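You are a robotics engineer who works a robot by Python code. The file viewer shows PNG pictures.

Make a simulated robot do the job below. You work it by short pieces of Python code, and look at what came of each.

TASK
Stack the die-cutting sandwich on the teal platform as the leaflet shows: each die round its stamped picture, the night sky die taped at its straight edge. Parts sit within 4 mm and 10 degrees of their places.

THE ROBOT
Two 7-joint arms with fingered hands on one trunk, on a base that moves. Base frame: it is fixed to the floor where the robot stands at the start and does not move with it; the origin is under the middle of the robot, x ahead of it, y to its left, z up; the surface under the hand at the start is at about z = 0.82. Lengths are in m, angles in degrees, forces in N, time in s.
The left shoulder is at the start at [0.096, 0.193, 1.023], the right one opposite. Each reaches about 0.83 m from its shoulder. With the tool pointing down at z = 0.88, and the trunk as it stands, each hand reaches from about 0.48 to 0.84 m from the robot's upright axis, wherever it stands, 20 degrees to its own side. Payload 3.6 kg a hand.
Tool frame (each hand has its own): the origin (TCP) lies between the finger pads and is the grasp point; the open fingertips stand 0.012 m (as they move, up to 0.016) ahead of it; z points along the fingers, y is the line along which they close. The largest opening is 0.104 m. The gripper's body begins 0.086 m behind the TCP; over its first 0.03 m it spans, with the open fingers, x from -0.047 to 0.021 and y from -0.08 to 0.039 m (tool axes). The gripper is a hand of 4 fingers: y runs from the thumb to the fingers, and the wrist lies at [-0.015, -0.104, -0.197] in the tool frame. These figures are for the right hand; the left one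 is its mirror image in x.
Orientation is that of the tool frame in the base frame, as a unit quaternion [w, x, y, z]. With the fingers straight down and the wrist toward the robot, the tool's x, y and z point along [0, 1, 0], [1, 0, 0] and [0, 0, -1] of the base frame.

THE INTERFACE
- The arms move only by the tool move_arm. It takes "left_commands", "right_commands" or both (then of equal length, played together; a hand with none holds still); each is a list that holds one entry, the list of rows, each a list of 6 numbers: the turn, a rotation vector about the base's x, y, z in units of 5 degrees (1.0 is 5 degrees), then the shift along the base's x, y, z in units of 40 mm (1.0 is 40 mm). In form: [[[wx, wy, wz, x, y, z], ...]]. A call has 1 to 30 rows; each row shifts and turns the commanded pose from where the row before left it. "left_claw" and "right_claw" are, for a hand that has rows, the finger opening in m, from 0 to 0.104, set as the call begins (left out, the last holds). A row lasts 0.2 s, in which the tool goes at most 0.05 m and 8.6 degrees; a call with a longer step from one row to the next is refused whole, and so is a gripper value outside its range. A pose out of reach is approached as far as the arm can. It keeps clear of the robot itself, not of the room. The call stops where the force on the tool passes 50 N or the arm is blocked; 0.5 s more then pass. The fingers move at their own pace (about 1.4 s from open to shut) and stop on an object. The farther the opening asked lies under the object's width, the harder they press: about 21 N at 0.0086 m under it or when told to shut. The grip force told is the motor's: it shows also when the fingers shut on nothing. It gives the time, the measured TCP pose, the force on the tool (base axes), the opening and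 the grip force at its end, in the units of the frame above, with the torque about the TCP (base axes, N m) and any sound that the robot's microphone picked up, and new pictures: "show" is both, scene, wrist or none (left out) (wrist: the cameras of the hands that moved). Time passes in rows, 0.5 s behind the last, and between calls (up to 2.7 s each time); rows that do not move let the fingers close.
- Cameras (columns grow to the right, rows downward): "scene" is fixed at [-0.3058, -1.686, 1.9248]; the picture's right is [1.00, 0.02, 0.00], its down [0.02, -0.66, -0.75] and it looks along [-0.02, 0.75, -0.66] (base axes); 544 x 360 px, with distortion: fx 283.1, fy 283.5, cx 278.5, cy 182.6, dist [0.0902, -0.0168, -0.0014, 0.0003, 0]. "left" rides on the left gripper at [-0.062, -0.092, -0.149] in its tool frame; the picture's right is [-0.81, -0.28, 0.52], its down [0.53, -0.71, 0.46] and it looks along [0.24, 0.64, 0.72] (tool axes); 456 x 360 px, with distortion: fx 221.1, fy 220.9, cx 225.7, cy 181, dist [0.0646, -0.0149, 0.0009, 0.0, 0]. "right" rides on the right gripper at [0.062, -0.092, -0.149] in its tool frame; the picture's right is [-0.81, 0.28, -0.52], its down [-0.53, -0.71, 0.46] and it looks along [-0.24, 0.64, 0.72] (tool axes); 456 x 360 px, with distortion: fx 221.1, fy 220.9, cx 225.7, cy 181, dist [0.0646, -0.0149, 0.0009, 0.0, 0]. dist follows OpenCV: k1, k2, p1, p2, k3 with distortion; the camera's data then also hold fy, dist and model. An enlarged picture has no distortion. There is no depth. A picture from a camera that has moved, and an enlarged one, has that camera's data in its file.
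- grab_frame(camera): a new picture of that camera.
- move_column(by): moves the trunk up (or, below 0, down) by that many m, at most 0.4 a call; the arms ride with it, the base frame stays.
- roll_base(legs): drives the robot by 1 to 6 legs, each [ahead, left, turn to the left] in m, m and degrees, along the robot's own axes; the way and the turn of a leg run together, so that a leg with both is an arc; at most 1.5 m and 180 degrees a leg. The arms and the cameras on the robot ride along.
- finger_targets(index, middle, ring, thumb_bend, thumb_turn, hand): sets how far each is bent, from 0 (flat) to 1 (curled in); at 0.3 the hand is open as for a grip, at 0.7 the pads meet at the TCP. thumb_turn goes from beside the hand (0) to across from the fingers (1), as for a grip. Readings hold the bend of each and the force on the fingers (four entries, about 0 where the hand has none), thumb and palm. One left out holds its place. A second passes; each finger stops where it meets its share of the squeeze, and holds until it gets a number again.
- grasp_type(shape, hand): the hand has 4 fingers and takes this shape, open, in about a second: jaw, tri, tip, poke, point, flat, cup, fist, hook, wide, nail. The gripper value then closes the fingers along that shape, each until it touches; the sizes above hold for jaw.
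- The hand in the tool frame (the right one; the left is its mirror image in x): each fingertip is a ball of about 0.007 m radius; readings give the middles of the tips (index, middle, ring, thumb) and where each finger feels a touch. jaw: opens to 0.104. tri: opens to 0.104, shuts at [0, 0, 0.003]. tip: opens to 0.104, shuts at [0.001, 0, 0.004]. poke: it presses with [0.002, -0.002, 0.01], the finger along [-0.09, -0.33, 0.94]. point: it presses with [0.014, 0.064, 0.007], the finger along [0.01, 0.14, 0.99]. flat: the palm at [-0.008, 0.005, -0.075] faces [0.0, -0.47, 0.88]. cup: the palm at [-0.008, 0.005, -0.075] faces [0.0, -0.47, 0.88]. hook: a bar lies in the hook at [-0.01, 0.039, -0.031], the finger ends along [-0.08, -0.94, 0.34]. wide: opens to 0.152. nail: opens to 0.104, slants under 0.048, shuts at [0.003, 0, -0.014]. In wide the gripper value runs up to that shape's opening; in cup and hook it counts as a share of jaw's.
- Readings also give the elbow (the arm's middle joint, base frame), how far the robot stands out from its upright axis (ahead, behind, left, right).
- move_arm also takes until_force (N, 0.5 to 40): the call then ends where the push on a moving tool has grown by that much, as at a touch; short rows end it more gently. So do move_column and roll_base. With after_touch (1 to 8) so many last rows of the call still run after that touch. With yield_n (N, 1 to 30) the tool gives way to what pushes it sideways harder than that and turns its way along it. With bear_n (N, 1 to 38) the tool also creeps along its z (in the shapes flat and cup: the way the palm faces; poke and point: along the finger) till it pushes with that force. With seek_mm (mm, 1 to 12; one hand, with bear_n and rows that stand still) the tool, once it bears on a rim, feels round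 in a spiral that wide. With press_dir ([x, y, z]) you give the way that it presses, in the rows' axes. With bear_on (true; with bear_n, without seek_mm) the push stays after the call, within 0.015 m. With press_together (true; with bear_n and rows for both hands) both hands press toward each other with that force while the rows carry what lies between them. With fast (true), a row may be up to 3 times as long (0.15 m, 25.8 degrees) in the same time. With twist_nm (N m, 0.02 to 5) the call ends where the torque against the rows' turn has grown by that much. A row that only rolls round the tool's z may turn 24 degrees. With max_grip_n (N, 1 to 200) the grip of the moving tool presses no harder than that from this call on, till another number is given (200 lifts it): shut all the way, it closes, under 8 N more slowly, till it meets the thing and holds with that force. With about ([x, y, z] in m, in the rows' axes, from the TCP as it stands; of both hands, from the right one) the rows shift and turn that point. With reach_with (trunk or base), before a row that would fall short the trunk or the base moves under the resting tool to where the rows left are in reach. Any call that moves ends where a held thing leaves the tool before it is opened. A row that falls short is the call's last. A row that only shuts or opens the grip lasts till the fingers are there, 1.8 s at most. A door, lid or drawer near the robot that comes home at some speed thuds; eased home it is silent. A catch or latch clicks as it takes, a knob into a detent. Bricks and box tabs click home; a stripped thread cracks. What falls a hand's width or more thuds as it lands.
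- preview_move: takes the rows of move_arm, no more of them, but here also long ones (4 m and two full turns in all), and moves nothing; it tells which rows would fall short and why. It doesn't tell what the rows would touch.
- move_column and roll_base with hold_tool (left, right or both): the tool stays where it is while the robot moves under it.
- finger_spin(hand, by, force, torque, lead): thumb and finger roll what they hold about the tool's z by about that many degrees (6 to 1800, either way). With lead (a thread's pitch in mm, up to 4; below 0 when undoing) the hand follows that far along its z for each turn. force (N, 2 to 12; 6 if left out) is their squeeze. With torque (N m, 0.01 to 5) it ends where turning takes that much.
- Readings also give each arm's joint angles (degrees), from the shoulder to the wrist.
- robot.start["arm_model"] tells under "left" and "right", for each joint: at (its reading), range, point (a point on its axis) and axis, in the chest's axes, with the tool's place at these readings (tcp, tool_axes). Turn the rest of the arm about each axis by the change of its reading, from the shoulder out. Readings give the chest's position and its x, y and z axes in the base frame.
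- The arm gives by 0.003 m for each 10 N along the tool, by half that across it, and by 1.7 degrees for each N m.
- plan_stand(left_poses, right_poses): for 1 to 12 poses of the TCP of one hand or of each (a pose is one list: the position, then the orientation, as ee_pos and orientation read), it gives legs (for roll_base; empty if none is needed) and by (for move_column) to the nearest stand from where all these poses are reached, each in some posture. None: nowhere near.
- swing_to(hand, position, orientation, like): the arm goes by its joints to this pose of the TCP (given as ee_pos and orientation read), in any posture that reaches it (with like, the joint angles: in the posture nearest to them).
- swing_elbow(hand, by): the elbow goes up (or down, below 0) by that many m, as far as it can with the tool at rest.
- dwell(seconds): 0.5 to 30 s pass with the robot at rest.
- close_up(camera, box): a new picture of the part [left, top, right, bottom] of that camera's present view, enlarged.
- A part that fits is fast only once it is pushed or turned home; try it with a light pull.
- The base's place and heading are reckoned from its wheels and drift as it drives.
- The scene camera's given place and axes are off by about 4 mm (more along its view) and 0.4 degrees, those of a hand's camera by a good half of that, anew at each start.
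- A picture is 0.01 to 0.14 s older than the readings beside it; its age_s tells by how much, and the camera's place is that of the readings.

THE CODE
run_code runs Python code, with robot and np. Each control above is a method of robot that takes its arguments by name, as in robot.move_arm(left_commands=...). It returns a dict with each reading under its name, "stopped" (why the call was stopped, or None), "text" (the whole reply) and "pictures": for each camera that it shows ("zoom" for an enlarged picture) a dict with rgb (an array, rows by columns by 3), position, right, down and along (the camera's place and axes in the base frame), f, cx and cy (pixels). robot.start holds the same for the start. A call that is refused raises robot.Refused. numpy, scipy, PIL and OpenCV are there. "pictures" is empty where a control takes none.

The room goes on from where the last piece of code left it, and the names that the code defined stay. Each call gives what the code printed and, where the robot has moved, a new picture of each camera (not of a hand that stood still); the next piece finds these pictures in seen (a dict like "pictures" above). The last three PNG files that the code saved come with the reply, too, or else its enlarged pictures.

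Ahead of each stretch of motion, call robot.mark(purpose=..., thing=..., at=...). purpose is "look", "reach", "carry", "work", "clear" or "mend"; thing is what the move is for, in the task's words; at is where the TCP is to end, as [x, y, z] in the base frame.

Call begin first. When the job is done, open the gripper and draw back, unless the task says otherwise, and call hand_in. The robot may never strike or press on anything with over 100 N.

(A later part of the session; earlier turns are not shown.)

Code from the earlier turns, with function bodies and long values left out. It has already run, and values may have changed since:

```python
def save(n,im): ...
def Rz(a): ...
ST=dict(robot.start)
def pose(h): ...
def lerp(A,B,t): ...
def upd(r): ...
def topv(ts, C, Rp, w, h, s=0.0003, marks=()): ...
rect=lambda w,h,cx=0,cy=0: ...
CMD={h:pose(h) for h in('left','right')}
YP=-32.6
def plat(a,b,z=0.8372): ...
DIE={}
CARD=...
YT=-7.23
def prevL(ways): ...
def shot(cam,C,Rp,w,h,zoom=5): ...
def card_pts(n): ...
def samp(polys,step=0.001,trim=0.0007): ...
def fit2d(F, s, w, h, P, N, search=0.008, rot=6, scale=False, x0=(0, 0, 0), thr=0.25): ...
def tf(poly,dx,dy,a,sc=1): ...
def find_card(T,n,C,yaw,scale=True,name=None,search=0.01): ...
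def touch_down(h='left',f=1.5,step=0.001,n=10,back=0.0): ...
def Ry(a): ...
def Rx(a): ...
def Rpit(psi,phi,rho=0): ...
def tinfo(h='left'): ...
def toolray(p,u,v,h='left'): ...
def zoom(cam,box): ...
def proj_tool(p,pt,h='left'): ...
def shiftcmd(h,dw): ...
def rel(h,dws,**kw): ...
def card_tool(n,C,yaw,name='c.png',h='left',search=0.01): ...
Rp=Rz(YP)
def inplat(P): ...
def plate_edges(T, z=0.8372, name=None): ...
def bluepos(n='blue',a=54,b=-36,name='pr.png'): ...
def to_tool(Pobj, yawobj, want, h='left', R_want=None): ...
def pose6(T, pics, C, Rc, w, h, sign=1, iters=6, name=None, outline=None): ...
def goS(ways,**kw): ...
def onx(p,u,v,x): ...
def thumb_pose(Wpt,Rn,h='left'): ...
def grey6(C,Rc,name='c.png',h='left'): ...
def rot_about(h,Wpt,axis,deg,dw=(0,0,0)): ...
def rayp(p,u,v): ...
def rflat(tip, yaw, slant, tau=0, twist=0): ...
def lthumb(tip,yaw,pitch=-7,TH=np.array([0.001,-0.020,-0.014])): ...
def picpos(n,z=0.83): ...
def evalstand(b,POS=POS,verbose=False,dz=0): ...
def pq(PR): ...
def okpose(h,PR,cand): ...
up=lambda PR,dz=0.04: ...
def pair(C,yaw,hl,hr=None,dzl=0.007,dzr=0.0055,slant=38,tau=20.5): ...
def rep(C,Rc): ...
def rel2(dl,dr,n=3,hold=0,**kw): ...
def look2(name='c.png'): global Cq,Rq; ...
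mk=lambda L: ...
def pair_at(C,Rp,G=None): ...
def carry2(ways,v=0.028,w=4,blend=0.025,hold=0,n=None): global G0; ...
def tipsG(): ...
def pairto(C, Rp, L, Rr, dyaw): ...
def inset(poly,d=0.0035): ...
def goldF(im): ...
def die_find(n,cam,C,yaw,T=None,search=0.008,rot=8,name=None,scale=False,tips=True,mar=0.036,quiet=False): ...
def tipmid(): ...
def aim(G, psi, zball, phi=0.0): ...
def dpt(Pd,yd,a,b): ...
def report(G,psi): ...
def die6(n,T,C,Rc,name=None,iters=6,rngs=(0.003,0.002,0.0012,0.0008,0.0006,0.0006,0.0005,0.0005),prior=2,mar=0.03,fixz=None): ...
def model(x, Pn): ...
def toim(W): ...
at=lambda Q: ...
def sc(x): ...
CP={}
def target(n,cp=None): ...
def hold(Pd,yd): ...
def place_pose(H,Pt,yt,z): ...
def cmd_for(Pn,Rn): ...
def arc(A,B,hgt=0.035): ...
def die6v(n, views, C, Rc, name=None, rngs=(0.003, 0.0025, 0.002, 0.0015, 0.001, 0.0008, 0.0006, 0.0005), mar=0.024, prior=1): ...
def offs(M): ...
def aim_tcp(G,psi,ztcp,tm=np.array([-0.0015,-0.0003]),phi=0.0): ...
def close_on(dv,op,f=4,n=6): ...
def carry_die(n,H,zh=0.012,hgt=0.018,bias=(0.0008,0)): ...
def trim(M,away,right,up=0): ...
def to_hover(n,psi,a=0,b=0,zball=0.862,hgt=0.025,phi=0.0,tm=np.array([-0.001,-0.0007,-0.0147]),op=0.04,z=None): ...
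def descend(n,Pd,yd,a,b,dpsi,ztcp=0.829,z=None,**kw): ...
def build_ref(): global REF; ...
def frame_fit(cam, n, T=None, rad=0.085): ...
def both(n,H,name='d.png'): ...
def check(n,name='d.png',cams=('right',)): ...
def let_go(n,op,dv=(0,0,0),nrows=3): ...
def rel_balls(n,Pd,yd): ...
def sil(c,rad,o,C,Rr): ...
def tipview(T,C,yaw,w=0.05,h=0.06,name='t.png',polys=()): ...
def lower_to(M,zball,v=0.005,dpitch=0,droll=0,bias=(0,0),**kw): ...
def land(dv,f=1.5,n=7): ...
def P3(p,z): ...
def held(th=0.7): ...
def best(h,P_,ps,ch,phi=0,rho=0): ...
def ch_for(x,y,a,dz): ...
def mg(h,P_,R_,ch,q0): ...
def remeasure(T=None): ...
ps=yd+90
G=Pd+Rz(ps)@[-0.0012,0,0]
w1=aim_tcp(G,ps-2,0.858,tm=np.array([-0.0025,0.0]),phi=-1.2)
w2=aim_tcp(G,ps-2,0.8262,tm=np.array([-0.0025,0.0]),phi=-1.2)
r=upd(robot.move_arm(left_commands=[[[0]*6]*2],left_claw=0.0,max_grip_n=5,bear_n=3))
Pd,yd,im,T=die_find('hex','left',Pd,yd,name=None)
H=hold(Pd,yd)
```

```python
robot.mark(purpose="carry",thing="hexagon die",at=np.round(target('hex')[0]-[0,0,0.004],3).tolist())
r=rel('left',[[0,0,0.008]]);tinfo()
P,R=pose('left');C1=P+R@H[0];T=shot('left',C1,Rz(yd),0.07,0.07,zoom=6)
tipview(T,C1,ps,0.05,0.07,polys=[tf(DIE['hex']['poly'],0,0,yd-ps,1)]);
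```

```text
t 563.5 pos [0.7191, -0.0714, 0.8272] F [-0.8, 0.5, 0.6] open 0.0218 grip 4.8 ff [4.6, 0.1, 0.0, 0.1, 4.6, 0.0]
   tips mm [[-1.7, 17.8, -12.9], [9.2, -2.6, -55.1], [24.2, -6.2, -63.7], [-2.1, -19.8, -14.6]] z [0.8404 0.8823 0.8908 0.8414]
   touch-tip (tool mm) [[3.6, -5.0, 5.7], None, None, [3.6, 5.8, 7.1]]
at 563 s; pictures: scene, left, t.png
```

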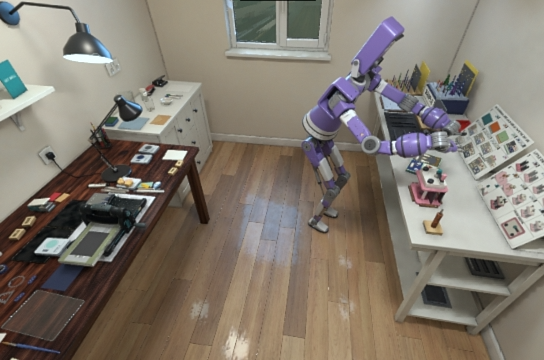

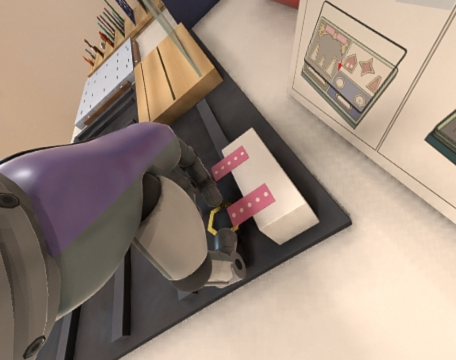

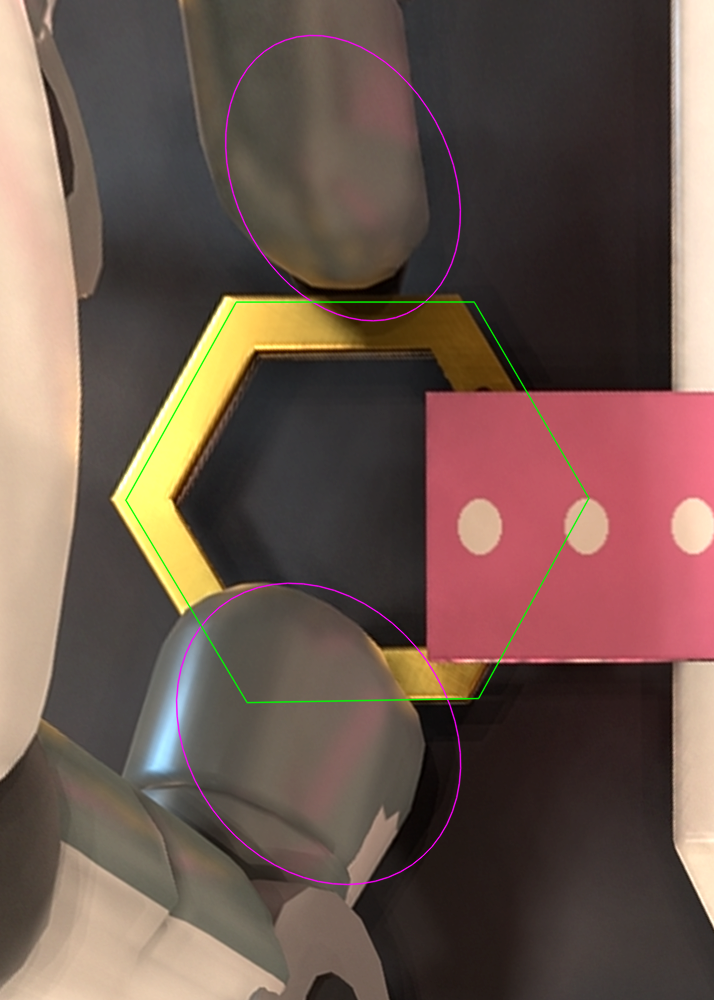

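```python
H=(H[0]+[0.001,0,0],pose('left')[1].T@Rz(-6.8-90))
# the die's own outline turned to its target orientation
if 'turned' not in DIE['hex']:
    d=DIE['hex'];Q=np.array([[0,-1],[1,0.]]);d['poly']=d['poly']@Q;d['inner']=d['inner']@Q;d['S']=(d['S'][0]@Q,d['S'][1]@Q);d['wh']=d['wh'][::-1];d['turned']=True
H=(H[0],pose('left')[1].T@Rz(-6.8+90))
Pt,yt=target('hex');W=place_pose(H,Pt,yt,0.8377+0.013);print(np.degrees(np.arctan2(W[1][1,1],W[1][0,1])),W[0])
A=CMD['left']
ways=[(A[0]+[-0.008,0.001,0.012],A[1]),(A[0]+[-0.03,0,0.04],A[1]),(np.array([0.62,-0.17,0.868]),lerp(A,W,0.5)[1]),(np.r_[W[0][:2]+[0.01,0.015],0.862],W[1]),W]
prevL(ways)
r=goS(ways,v=0.028,blend=0.015);tinfo()
M=both('hex',H)
```

```text
-35.234706333157135 [ 0.498  -0.3349  0.8442]
every row is in reach
left rows 22 err mm [ 0.6 -0.9 -0.3] deg [-0.08  0.06  0.  ]
t 568.3 pos [0.4986, -0.3358, 0.8439] F [-0.1, -0.1, 0.0] open 0.0219 grip 4.9 ff [4.6, 0.0, 0.1, 0.1, 4.7, 0.0]
   tips mm [[-3.1, 18.3, -13.1], [9.0, -2.3, -56.5], [25.9, -4.8, -63.9], [-2.1, -19.8, -14.6]] z [0.8573 0.9003 0.9077 0.8581]
   touch-tip (tool mm) [[5.0, -5.4, 5.5], None, None, [3.5, 4.5, 8.3]]
left frame [-1.4 -1.   0. ] 0.39 0.3
right frame [-0.   0.1  0. ] 0.14 0.32
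pose [ 0.4975 -0.3382  0.8499] ypr [-31.4  -0.3   0.2] good [0.81, 0.88]
die - picture: away 1.6 right 2.6 up 12.2 mm; yaw 0.9 pitch -0.3 roll 0.2; underside over card 11.5..11.7; in tool [-2.6  0.6 -6. ]
at 568 s; pictures: scene, left, d.png
```

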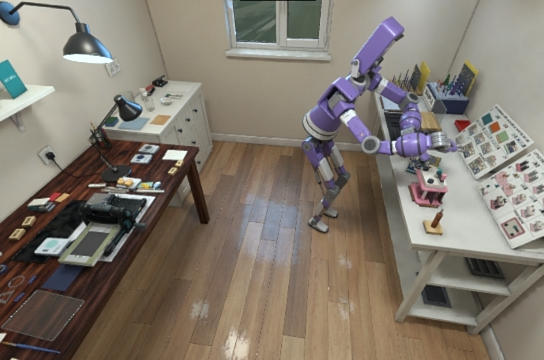

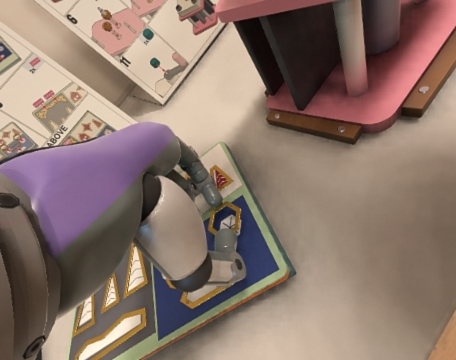

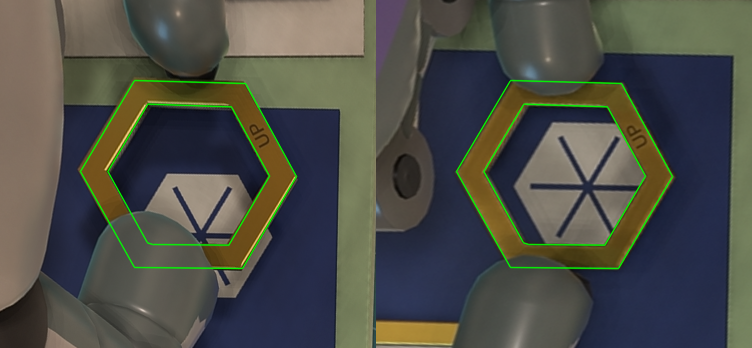

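```python
lower_to(M,0.8377+0.0100);e=offs(M)
M=both('hex',M['H'])
```

```text
left rows 4 err mm [ 1.9  0.6 -1.5] deg [-0.02 -0.05 -0.14]
die - picture now: away 0.3 right -2.0 up 1.4; balls over card 8.8 9.6 [0.6, 0.3, -0.5] [4.7, 0.1, 0.0, 0.0, 4.5, 0.0]
left frame [-0.8 -0.5  0. ] 0.48 0.27
right frame [-0.1  0.   0. ] 0.16 0.33
pose [ 0.4988 -0.3338  0.8397] ypr [-32.2  -0.1   0.3] good [0.79, 0.89]
die - picture: away -0.3 right -1.3 up 2.0 mm; yaw 0.0 pitch -0.1 roll 0.3; underside over card 1.3..1.5; in tool [-2.7  0.6 -6.6]
at 569 s; pictures: scene, left, d.png
```

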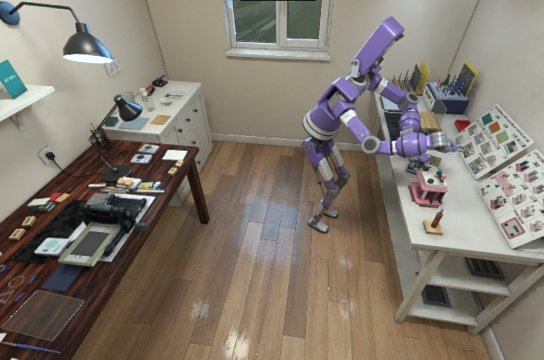

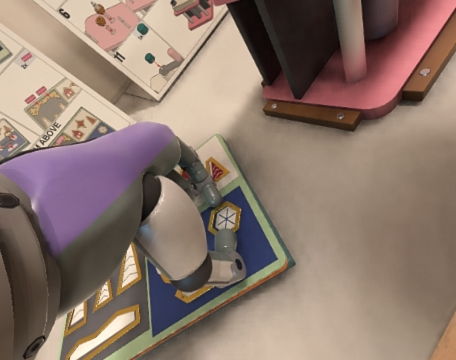

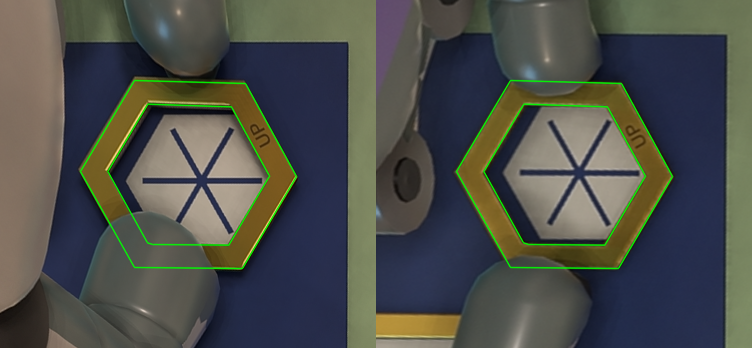

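```python
trim(M,0.3,1.1,0.9)
let_go('hex',0.029,(0,0,0),nrows=3)
check('hex',cams=('left','right'))
```

```text
die - picture now: away 0.6 right -2.2 up 3.0; balls over card 9.8 10.6 [-0.2, 0.1, 0.1] [4.6, 0.1, 0.1, 0.0, 4.6, 0.1]
t 571.2 pos [0.5011, -0.3311, 0.8342] F [-0.9, -0.3, -0.3] open 0.0295 grip 0.1 ff [0.0, 0.0, 0.1, 0.0, 0.0, 0.0]
   tips mm [[-2.0, 22.3, -13.8], [8.7, -3.7, -48.2], [25.3, -6.6, -55.8], [-2.6, -22.0, -14.9]] z [0.8484 0.8823 0.8899 0.8487]
   touch-tip (tool mm) [None, None, None, None]
hex left lies: away 0.3 right -0.5 yaw 1.0 (frame fit 0.35)
hex right lies: away 0.3 right -0.6 yaw 0.8 (frame fit 0.36)
at 571 s; pictures: scene, left, d.png
```

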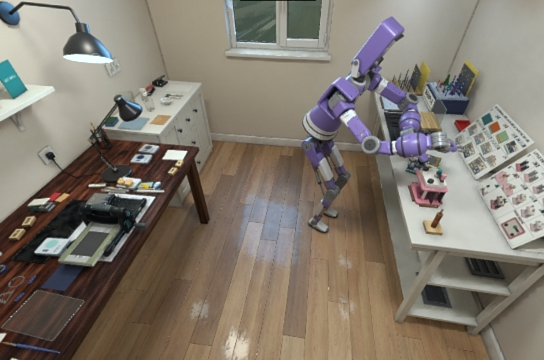

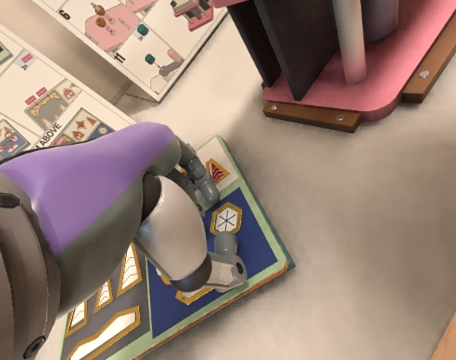

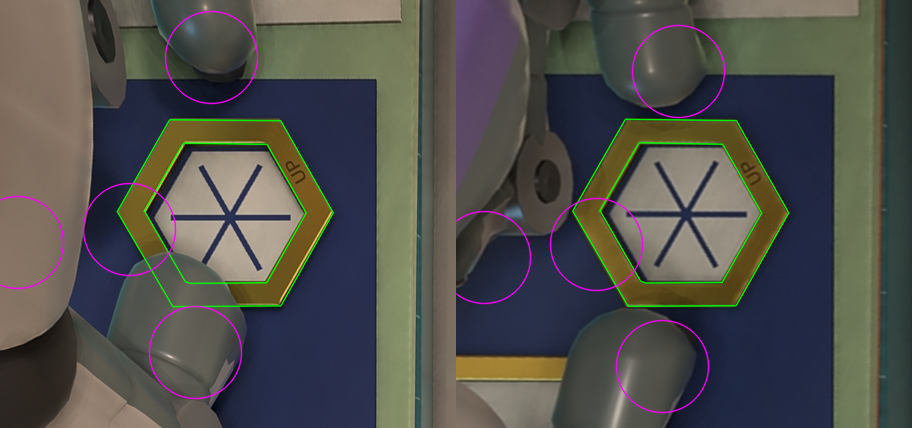

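```python
robot.mark(purpose="clear",thing="hexagon die",at=np.round(pose('left')[0]+[0,0,0.012],3).tolist())
r=rel('left',[[0,0,0.008]])
Cc=dpt(target('circle')[0],CP['blue'][1],8.3,-6.8)+[0,0,0.0007];yc=CP['blue'][1]+13.5;ps=yc-45
robot.mark(purpose="mend",thing="circle die",at=[round(Cc[0],3),round(Cc[1],3),0.832])
G=Cc+Rz(ps)@[-0.0012,-0.0018,0];w=aim_tcp(G,ps-2,0.8365,tm=np.array([-0.0023,0]),phi=-1.2)
r=goS([(w[0]+[0,0,0.009],w[1]),w],v=0.015,w=6,blend=0.005,hold=1)
Pd,yd,im,T=die_find('circle','left',Cc,yc,name=None,rot=6);ps=yd-45;q=rel_balls('circle',Pd,ps);tinfo()
tipview(T,Pd,ps,0.05,0.07,polys=[tf(DIE['circle']['poly'],0,0,yd-ps,1)]);print(yd-CP['blue'][1])
```

```text
left rows 8 err mm [ 0.3  1.4 -2. ] deg [ 0.01 -0.12  0.01]
circle left found [ 0.5203 -0.2842  0.8384] yaw -20.27 scale 1.0000 good 0.49
index at right -2.4 away 20.6 z 0.8504; thumb right -2.2 away -23.8 z 0.8505
t 573.9 pos [0.5239, -0.281, 0.8361] F [0.0, -0.1, 0.9] open 0.0294 grip 0.1 ff [0.0, 0.0, 0.1, 0.0, 0.0, 0.0]
   tips mm [[-2.0, 22.3, -13.8], [8.7, -4.2, -46.8], [25.3, -6.6, -55.8], [-2.6, -22.0, -14.9]] z [0.8504 0.8828 0.8918 0.8505]
   touch-tip (tool mm) [None, None, None, None]
12.243257069039831
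at 574 s; pictures: scene, left, t.png
```

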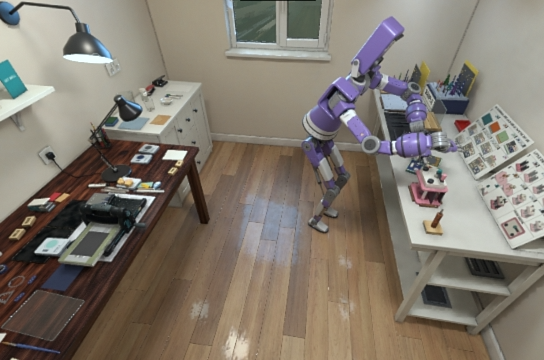

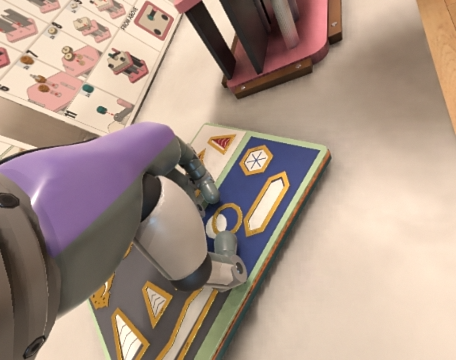

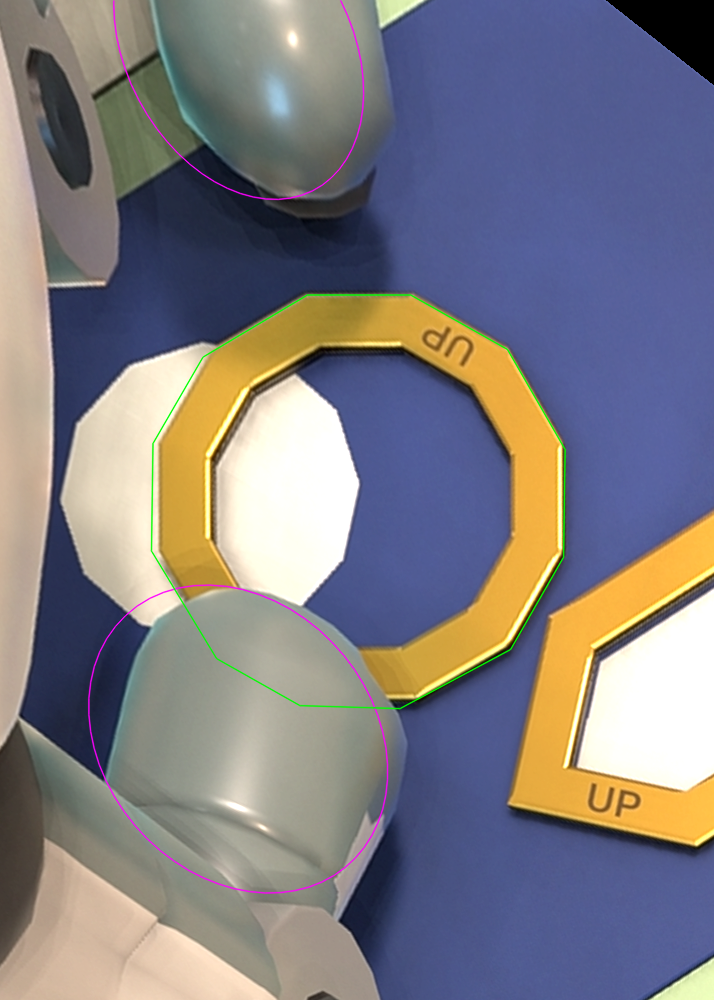

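```python
r=rel('left',[Rz(ps)@np.array([0.0,-0.0022,-0.0012])])
land([0,0,-0.0008],f=2.0,n=7)
Pd,yd,im,T=die_find('circle','left',Pd,yd,name=None,rot=4);q=rel_balls('circle',Pd,ps)
tipview(T,Pd,ps,0.05,0.07,polys=[tf(DIE['circle']['poly'],0,0,yd-ps,1)]);
```

```text
stopped in row 8 (left hand): the force on the tool changed by as much as was asked; the commanded pose now lies on the row's line, as far along as the tool got
t 576.7 pos [0.5236, -0.2824, 0.8315] F [1.2, -1.0, 3.3] open 0.0287 grip 0.2 ff [1.1, 0.0, 0.1, 0.0, 0.7, 0.1]
   tips mm [[-2.0, 22.3, -13.8], [8.7, -4.2, -46.8], [25.3, -6.6, -55.8], [-2.0, -22.2, -14.7]] z [0.8458 0.8782 0.8872 0.8457]
   touch-tip (tool mm) [[-4.2, -4.9, 7.7], None, None, [0.3, -0.3, 7.8]]
circle left found [ 0.5222 -0.2838  0.8384] yaw -20.01 scale 1.0000 good 0.70
index at right 0.4 away 21.3 z 0.8458; thumb right -0.1 away -23.2 z 0.8457
at 577 s; pictures: scene, left, t.png
```

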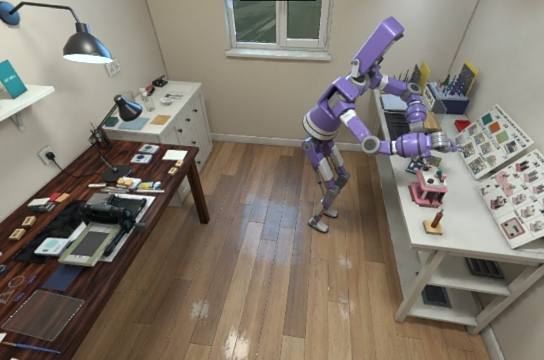

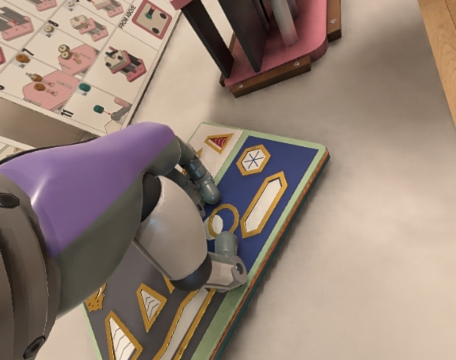

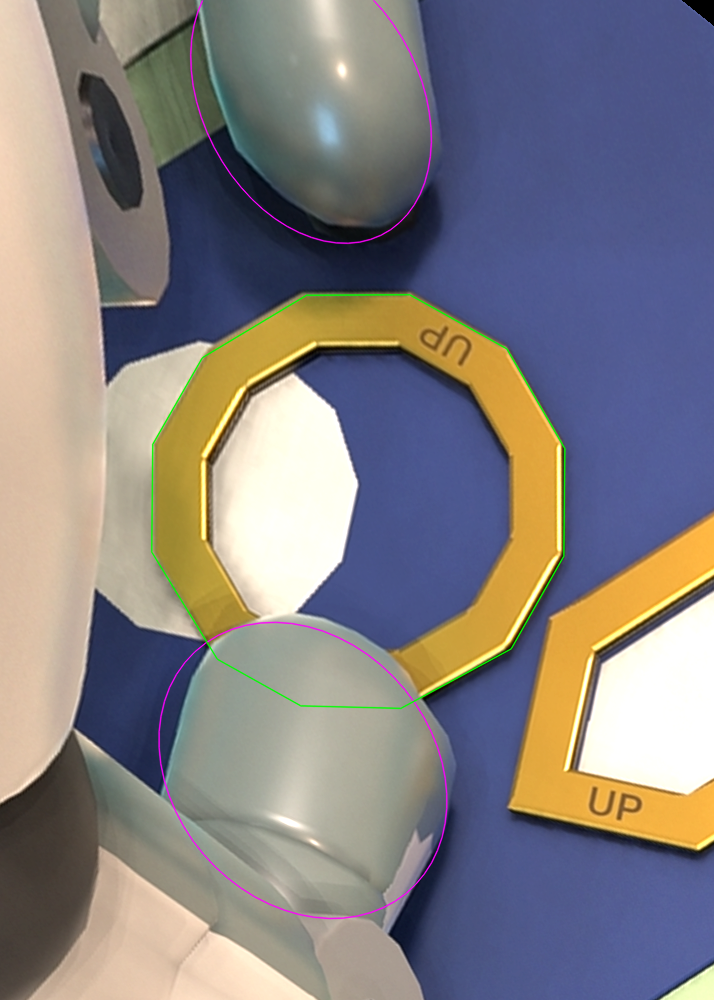

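```python
r=upd(robot.move_arm(left_commands=[[[0]*6]*2],left_claw=0.0,max_grip_n=5,bear_n=3));print(r['stopped'])
CMD['left']=(pose('left')[0],CMD['left'][1]);tinfo()
Pd,yd,im,T=die_find('circle','left',Pd,yd,name=None,rot=6);q=rel_balls('circle',Pd,ps)
tipview(T,Pd,ps,0.05,0.07,polys=[tf(DIE['circle']['poly'],0,0,yd-ps,1)]);H=hold(Pd,yd)
```

```text
None
t 578.0 pos [0.5234, -0.2823, 0.8315] F [-0.1, -0.5, 3.4] open 0.0223 grip 5.0 ff [6.6, 0.1, 0.0, 0.0, 5.7, 0.1]
   tips mm [[-2.5, 18.1, -14.0], [9.4, -2.8, -54.2], [25.1, -7.4, -60.9], [-2.3, -20.0, -14.7]] z [0.8459 0.8856 0.8923 0.8458]
   touch-tip (tool mm) [[-3.8, -4.1, 7.2], None, None, [5.3, 4.7, 8.8]]
circle left found [ 0.5221 -0.2845  0.8384] yaw -24.02 scale 1.0000 good 0.66
index at right 0.6 away 16.3 z 0.8459; thumb right -0.0 away -21.8 z 0.8458
at 578 s; pictures: scene, left, t.png
```

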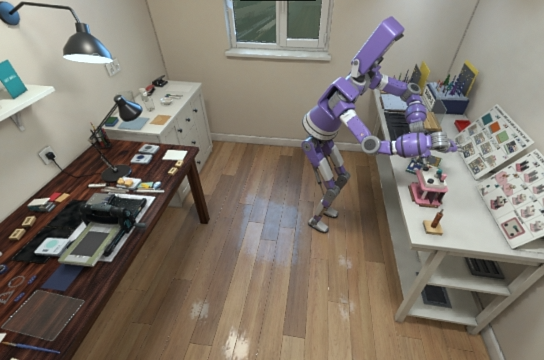

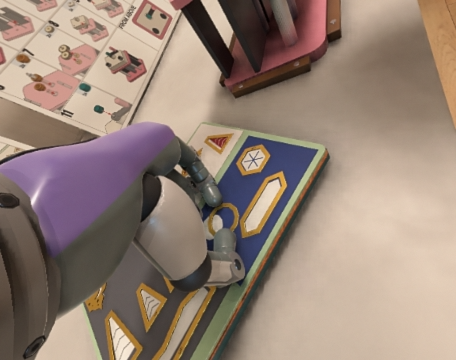

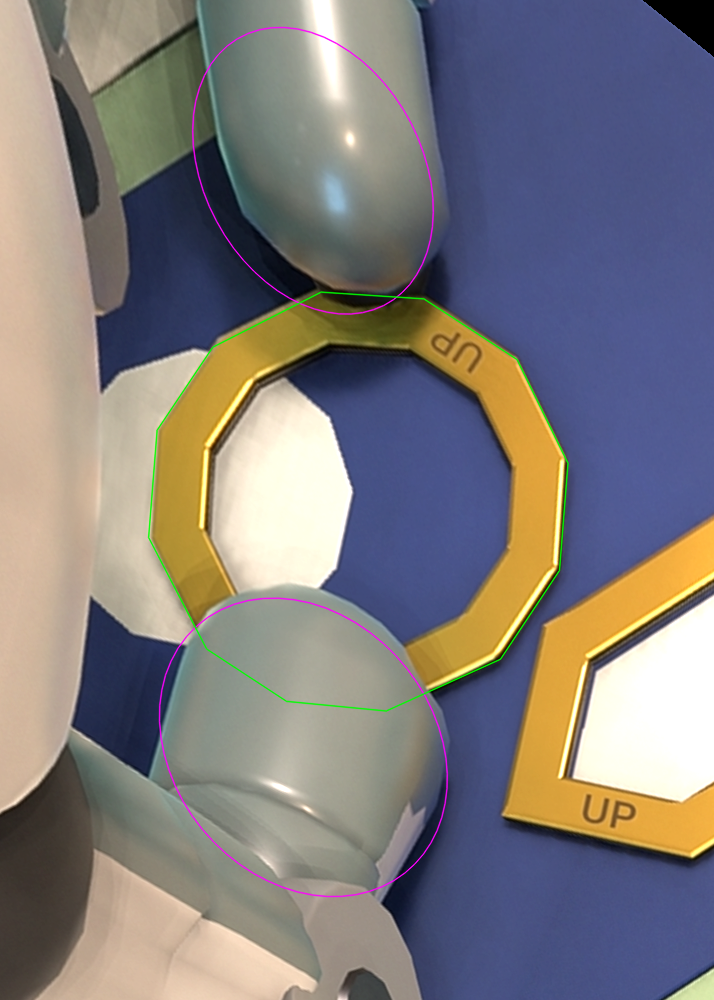

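```python
r=rel('left',[[0,0,0.006]]);tinfo()
assert not r['stopped'] and held(2)
M=both('circle',H)
```

```text
STOPPED stopped in row 1 (left hand): the held thing left the tool; the commanded pose is now the measured one
t 579.0 pos [0.5231, -0.2818, 0.8338] F [-0.9, -0.1, 0.1] open 0.0079 grip 0.1 ff [0.0, 0.0, 0.0, 0.0, 0.0, 0.0]
   tips mm [[-3.1, 10.0, -13.1], [8.4, -4.1, -47.0], [24.6, -7.0, -56.2], [-1.7, -12.2, -14.7]] z [0.8471 0.8807 0.8899 0.8482]
   touch-tip (tool mm) [None, None, None, None]
Traceback (most recent call last):
  File "code306", line 2, in <module>
    assert not r['stopped'] and held(2)
           ^^^^^^^^^^^^^^^^^^^^^^^^^^^^
AssertionError
at 579 s; pictures: scene, left
```

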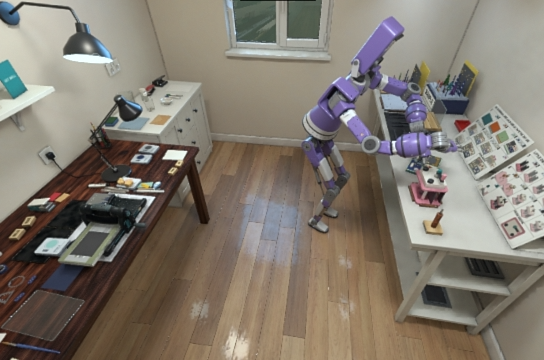

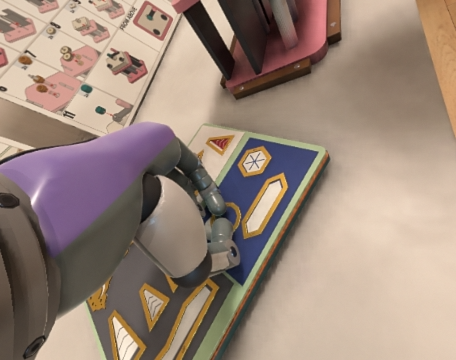

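```python
CMD['left']=(pose('left')[0],CMD['left'][1])
TP=shot('right',plat(0,0,0.8372),Rp,0.27,0.2,zoom=6);print(plate_edges(TP))
save('pe.png',topv(TP,plat(50,-35,0.8377),Rp,0.14,0.10,0.00012))
old=dict(CP);remeasure(TP);CP['grey']=old['grey'];CP['white']=old['white'];build_ref()
Pr,yr,im,T=die_find('circle','right',Pd,yd,name=None,rot=14);e=(Pr-target('circle')[0])@Rz(CP['blue'][1]);print(np.round(e*1000,1),yr-CP['blue'][1])
```

```text
{'left': (-115.2, 12, 0.35), 'near': (-76.0, 65, -0.54), 'far': (77.2, 95, -0.43)}
grey [-59.1   3.8] 0.54 0.49
white [52.5 37.7] 1.15 0.86
blue [ 49.6 -38.2] 0.09 0.74
circle right found [ 0.524  -0.2849  0.8384] yaw -24.99 scale 1.0000 good 0.51
[ -5.9 -10.4   0.7] 7.526077784105258
at 579 s; pictures: pe.png
```

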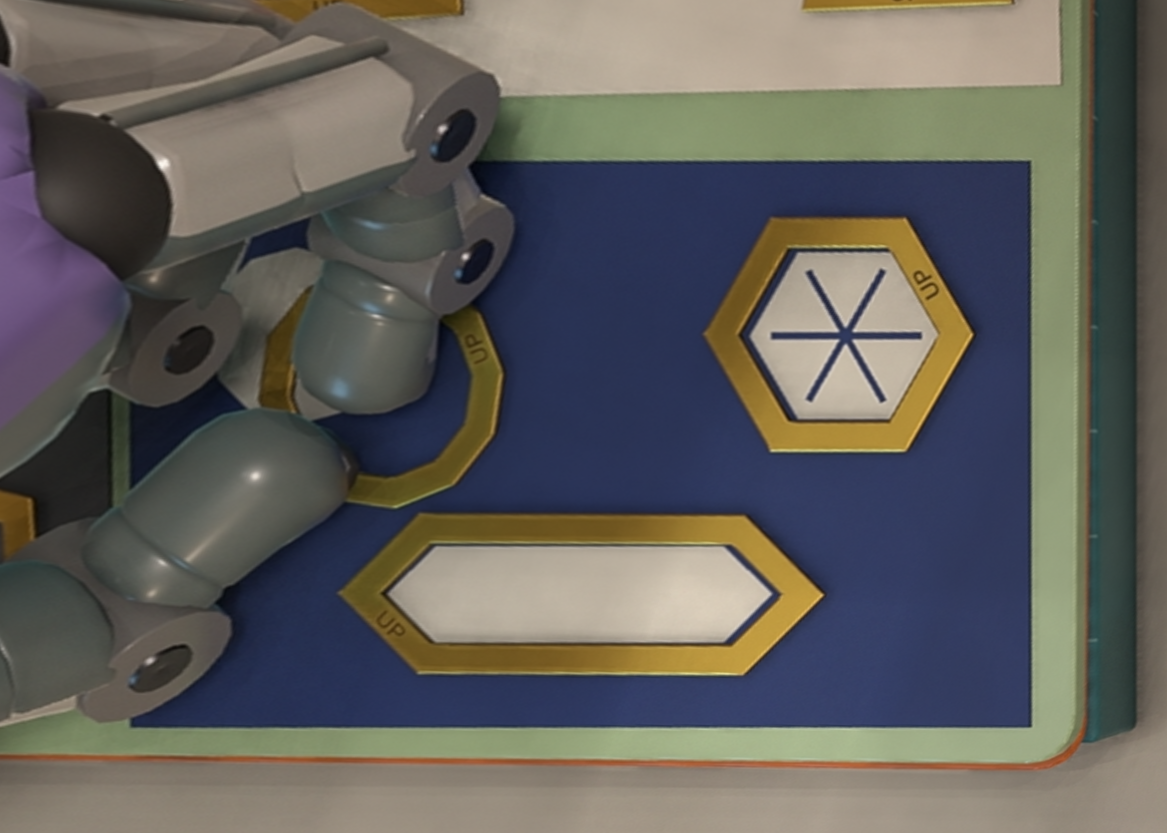

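```python
yb=CP['blue'][1];Pr[2]=0.8384;Cc=Pr.copy();yc=yr;ps=yb+66
G=Cc+Rz(ps)@[0.0072-0.0012,0.0,0]
w=aim_tcp(G,ps-2,0.8365,tm=np.array([-0.0020,0]),phi=-1.2);A=CMD['left']
ways=[(A[0]+[0,0,0.007],A[1]),(w[0]+[0,0,0.006],w[1]),w];prevL(ways)
r=rel('left',[[0,0,0.006]]);assert not r['stopped']
r=goS(ways[1:],v=0.012,w=7,blend=0.003,hold=1,left_claw=0.042)
Pd,yd,im,T=die_find('circle','left',Cc,yc,name=None,rot=5);q=rel_balls('circle',Pd,ps);tinfo()
tipview(T if False else shot('left',Pd+Rz(ps)@[0.006,0,0],Rz(ps),0.06,0.09,zoom=6),Pd+Rz(ps)@[0.006,0,0],ps,0.06,0.085,polys=[tf(DIE['circle']['poly'],0,-0.006,yd-ps,1)]);
```

```text
every row is in reach
left rows 16 err mm [-0.3 -0.3  0.5] deg [-0.04  0.25  0.21]
circle left found [ 0.5202 -0.2836  0.8384] yaw -25.11 scale 1.0000 good 0.62
index at right 3.5 away 36.1 z 0.8517; thumb right 2.0 away -21.1 z 0.8508
t 583.5 pos [0.5278, -0.2801, 0.837] F [0.3, 0.0, 0.0] open 0.042 grip 0.1 ff [0.0, 0.0, 0.0, 0.1, 0.1, 0.0]
   tips mm [[-1.4, 28.1, -14.2], [8.0, -4.1, -47.2], [24.6, -7.0, -56.2], [-1.7, -29.1, -14.3]] z [0.8517 0.8841 0.8931 0.8508]
   touch-tip (tool mm) [None, None, None, None]
at 584 s; pictures: scene, left, t.png
```

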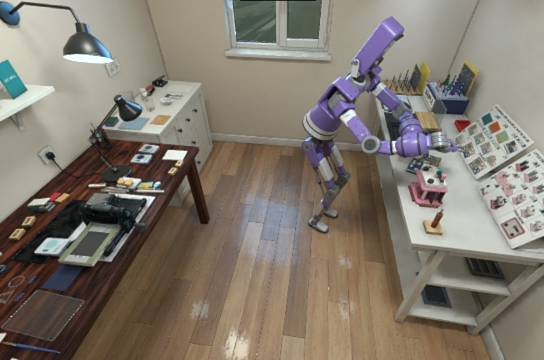

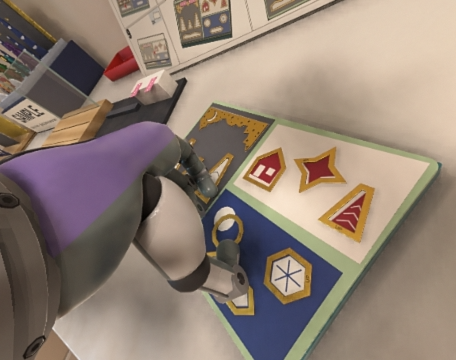

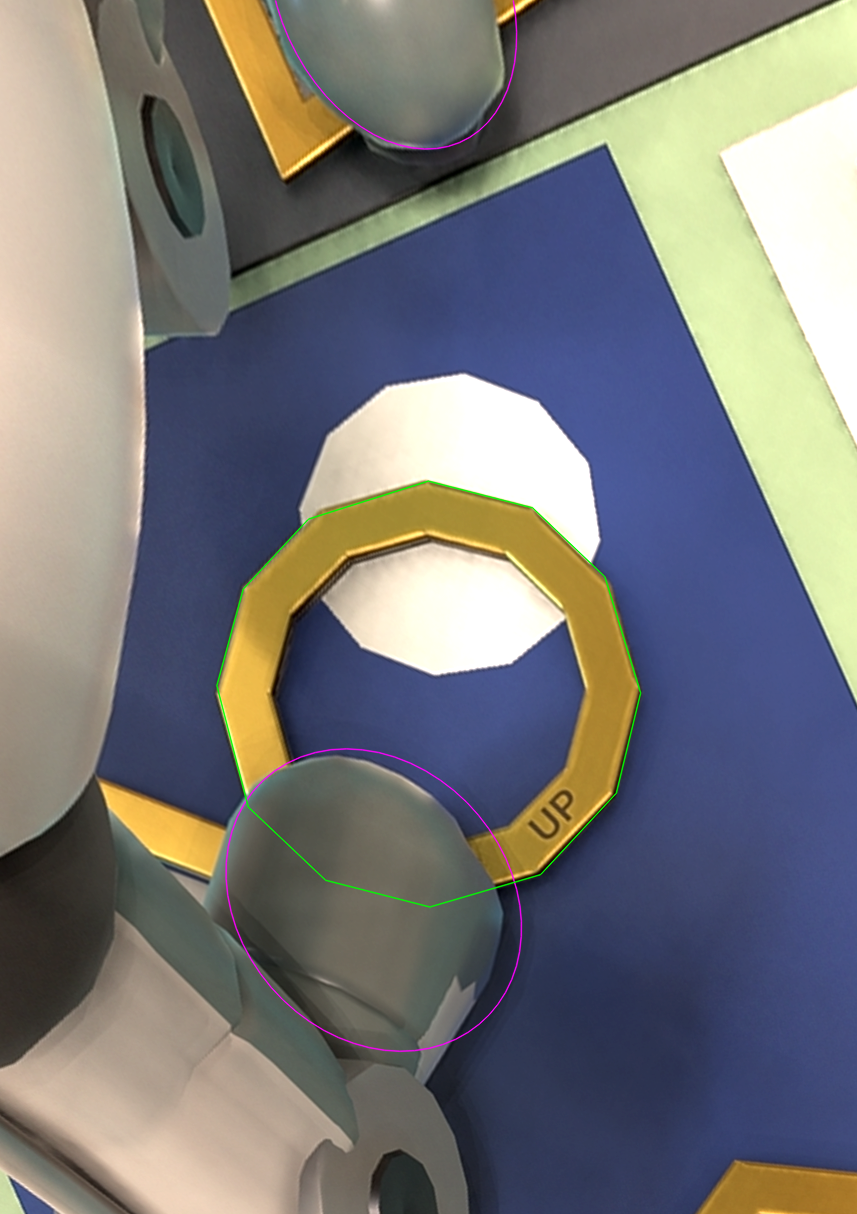

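```python
r=rel('left',[Rz(ps)@np.array([-0.003,0.0008,-0.0012]),[0,0,0]],left_claw=0.0385)
def ringview():
    global Pd,yd
    Pd,yd,im,T=die_find('circle','left',Pd,yd,name=None,rot=5);q=rel_balls('circle',Pd,ps)
    Cv=Pd+Rz(ps)@[0.004,0,0];tipview(shot('left',Cv,Rz(ps),0.06,0.09,zoom=6),Cv,ps,0.055,0.08,polys=[tf(DIE['circle']['poly'],0,-0.004,yd-ps,1)])
ringview();tinfo()
```

```text
circle left found [ 0.5212 -0.2826  0.8384] yaw -24.73 scale 1.0000 good 0.63
index at right 4.7 away 29.0 z 0.8503; thumb right 0.7 away -24.0 z 0.8512
t 584.3 pos [0.5246, -0.2815, 0.8362] F [0.2, 0.1, -0.5] open 0.0383 grip 0.1 ff [0.0, 0.0, 0.1, 0.0, 0.0, 0.1]
   tips mm [[-2.8, 25.9, -13.7], [9.2, -4.1, -48.1], [24.6, -7.0, -56.2], [-0.7, -27.2, -15.4]] z [0.8503 0.8842 0.8923 0.8512]
   touch-tip (tool mm) [None, None, None, None]
at 584 s; pictures: scene, left, t.png
```

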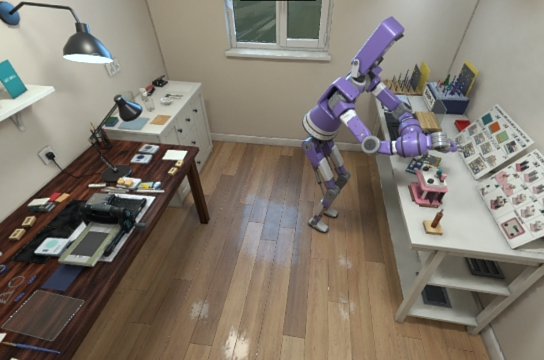

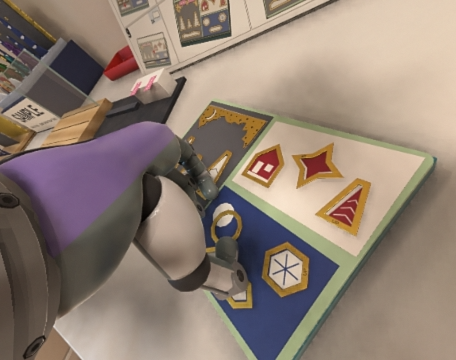

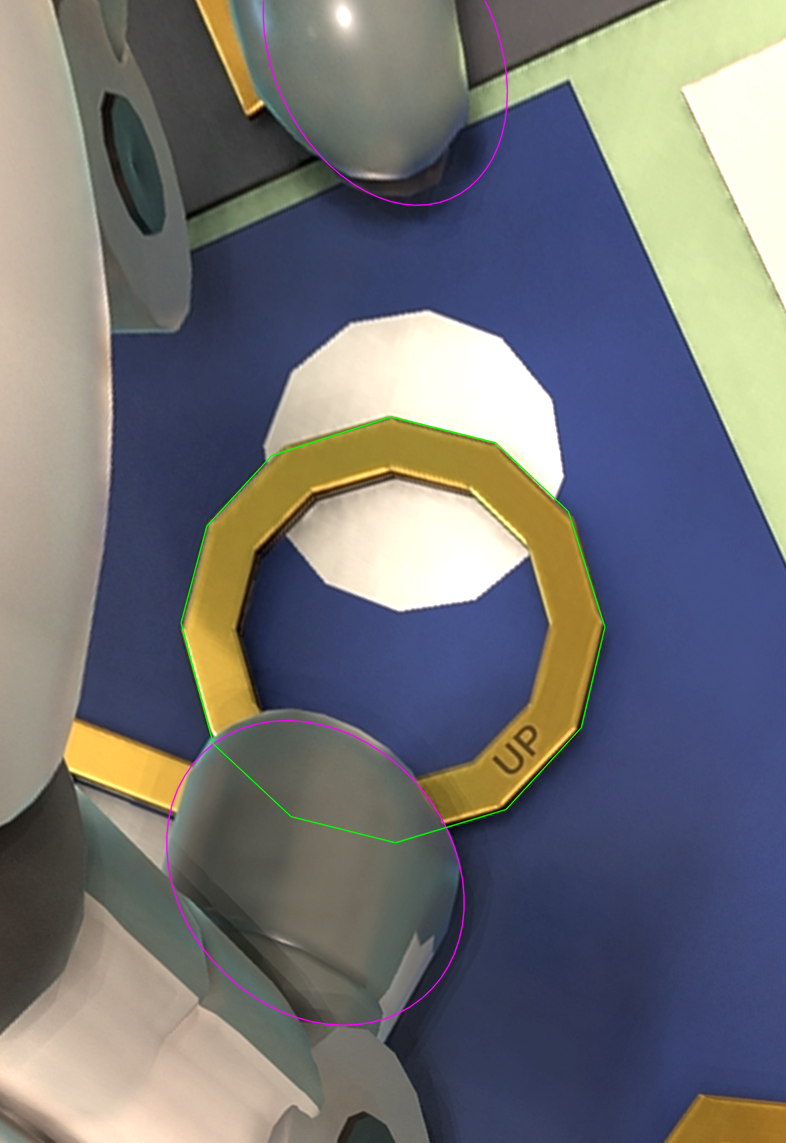

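```python
land(Rz(ps)@np.array([0.0008,0,-0.0012]),f=2.0,n=7);ringview()
```

```text
stopped in row 8 (left hand): the force on the tool changed by as much as was asked; the commanded pose now lies on the row's line, as far along as the tool got
t 586.7 pos [0.5256, -0.2797, 0.8311] F [-0.8, 0.1, 0.4] open 0.0388 grip 0.1 ff [0.7, 0.0, 0.0, 0.1, 0.0, 0.0]
   tips mm [[-1.7, 26.8, -14.2], [8.5, -2.8, -47.2], [25.1, -6.8, -55.5], [-0.7, -27.2, -15.4]] z [0.8457 0.8782 0.8865 0.8461]
   touch-tip (tool mm) [[-2.9, -3.7, 7.9], None, None, None]
circle left found [ 0.5202 -0.2847  0.8384] yaw -25.34 scale 1.0000 good 0.59
index at right 1.4 away 33.7 z 0.8457; thumb right -1.5 away -20.2 z 0.8461
at 587 s; pictures: scene, left, t.png
```

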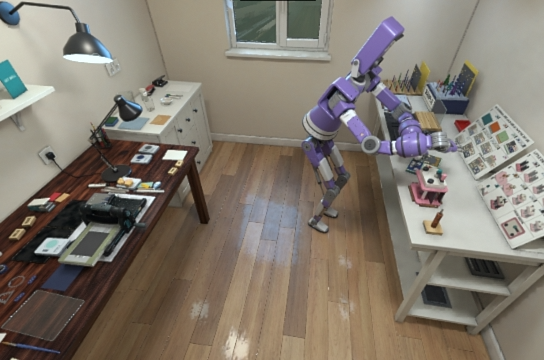

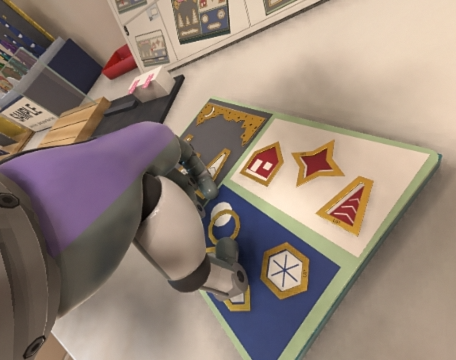

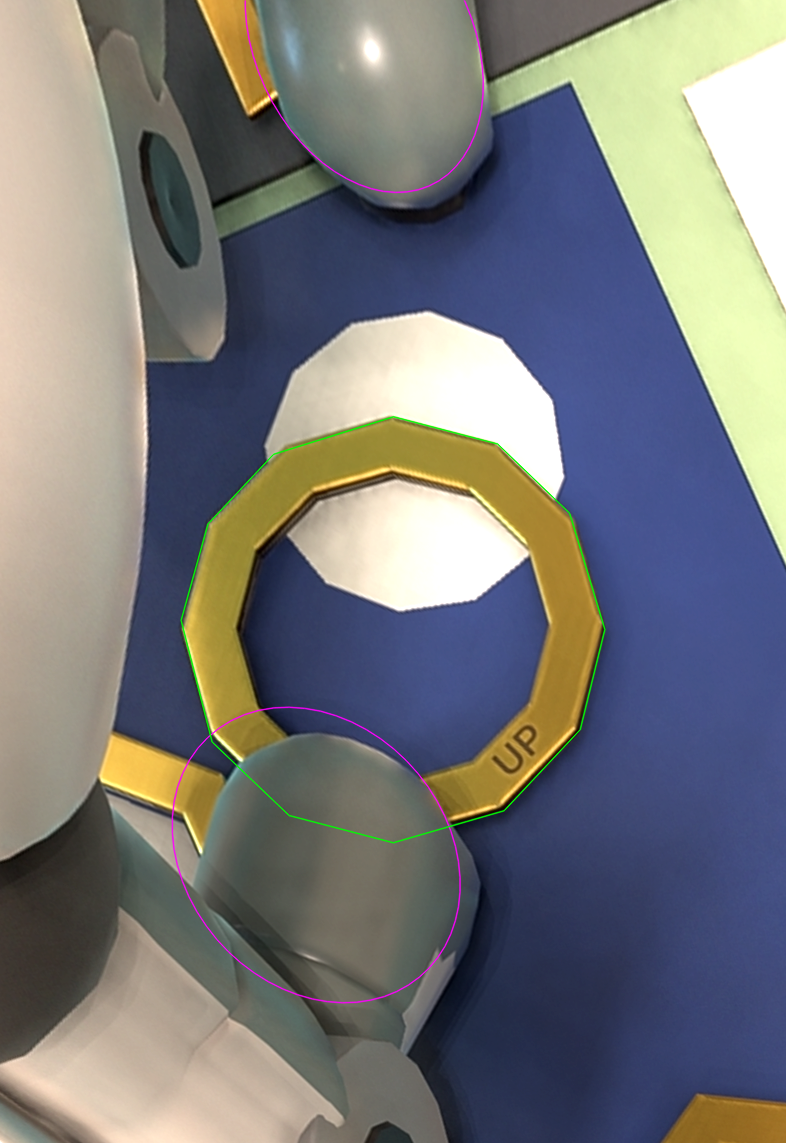

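```python
def tilt_rows(deg,psi): return list(Rz(psi)@np.array([0,deg/5,0]))+[0,0,0]
r=upd(robot.move_arm(left_commands=[[tilt_rows(-0.5,ps),[0]*6]],bear_n=2.5));CMD['left']=(pose('left')[0],Rz(ps)@Ry(-0.5)@Rz(-ps)@CMD['left'][1]);tinfo()
```

```text
t 587.5 pos [0.5258, -0.2796, 0.8309] F [0.5, -0.5, 2.3] open 0.0392 grip 0.0 ff [0.3, 0.1, 0.0, 0.1, 1.7, 0.0]
   tips mm [[-0.9, 26.2, -13.9], [8.5, -2.8, -47.2], [25.1, -6.8, -55.5], [-0.7, -27.2, -15.4]] z [0.8455 0.878  0.8862 0.8456]
   touch-tip (tool mm) [[-4.0, -5.0, 7.4], None, None, [2.0, -1.4, 8.1]]
at 588 s; pictures: scene
```

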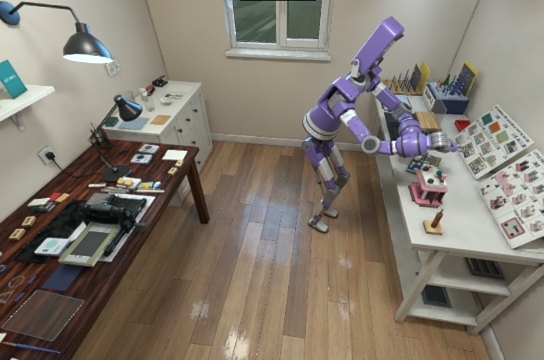

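```python
r=upd(robot.move_arm(left_commands=[[tilt_rows(0.2,ps)]],bear_n=2.5));CMD['left']=(pose('left')[0],Rz(ps)@Ry(0.2)@Rz(-ps)@CMD['left'][1]);tinfo()
r=upd(robot.move_arm(left_commands=[[[0]*6]*3],left_claw=0.0255,max_grip_n=5,bear_n=2.5));print(r['stopped']);CMD['left']=(pose('left')[0],CMD['left'][1]);tinfo()
Pd=Pd+Rz(ps)@[0.005,0,0];ringview()
def blue_only():
    global TP
    TP=shot('right',plat(54,-36,0.8372),Rp,0.15,0.11,zoom=6);n='blue';c=CARD[n];w=c['w']+0.03;h=c['h']+0.03;s=0.0002;C,y=CP[n]
    im=topv(TP,C,Rz(y),w,h,s);F=np.log(im[...,1]+8.0);F[goldF(im)>0.3]=np.log(70);P1,N1=samp([rect(c['w'],c['h'])])
    dx,dy,a,sc,q=fit2d(F,s,w,h,P1,-N1,search=0.005,rot=3,thr=0.2);CP[n]=(C+Rz(y)@[dy,-dx,0],y+a);build_ref();print(n,inplat(CP[n][0])[:2],round(y+a-YP,2),round(q,2));save('pe.png',im)
blue_only()
```

```text
t 587.9 pos [0.5257, -0.2797, 0.8309] F [0.3, 0.3, 2.6] open 0.0398 grip 0.0 ff [0.0, 0.0, 0.0, 0.0, 3.0, 0.1]
   tips mm [[-1.2, 27.4, -14.4], [8.5, -2.8, -47.2], [25.1, -6.8, -55.5], [-0.7, -27.2, -15.4]] z [0.846  0.878  0.8862 0.8456]
   touch-tip (tool mm) [None, None, None, [2.2, -2.5, 8.1]]
None
t 589.0 pos [0.5266, -0.2809, 0.8317] F [0.0, -0.1, 1.3] open 0.0249 grip 3.7 ff [0.3, 0.1, 0.1, 0.0, 1.1, 0.0]
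   tips mm [[-3.5, 17.4, -14.8], [8.4, -4.3, -50.2], [24.8, -7.0, -57.6], [-1.2, -21.0, -15.7]] z [0.847  0.8818 0.8891 0.8468]
   touch-tip (tool mm) [None, None, None, [1.5, 0.4, 7.9]]
circle left found [ 0.5257 -0.2796  0.8384] yaw -25.66 scale 1.0000 good 0.58
index at right 5.6 away 16.9 z 0.8470; thumb right 2.0 away -21.4 z 0.8468
blue [ 47.4 -36.9] -0.03 0.61
at 589 s; pictures: scene, left, t.png, pe.png
```

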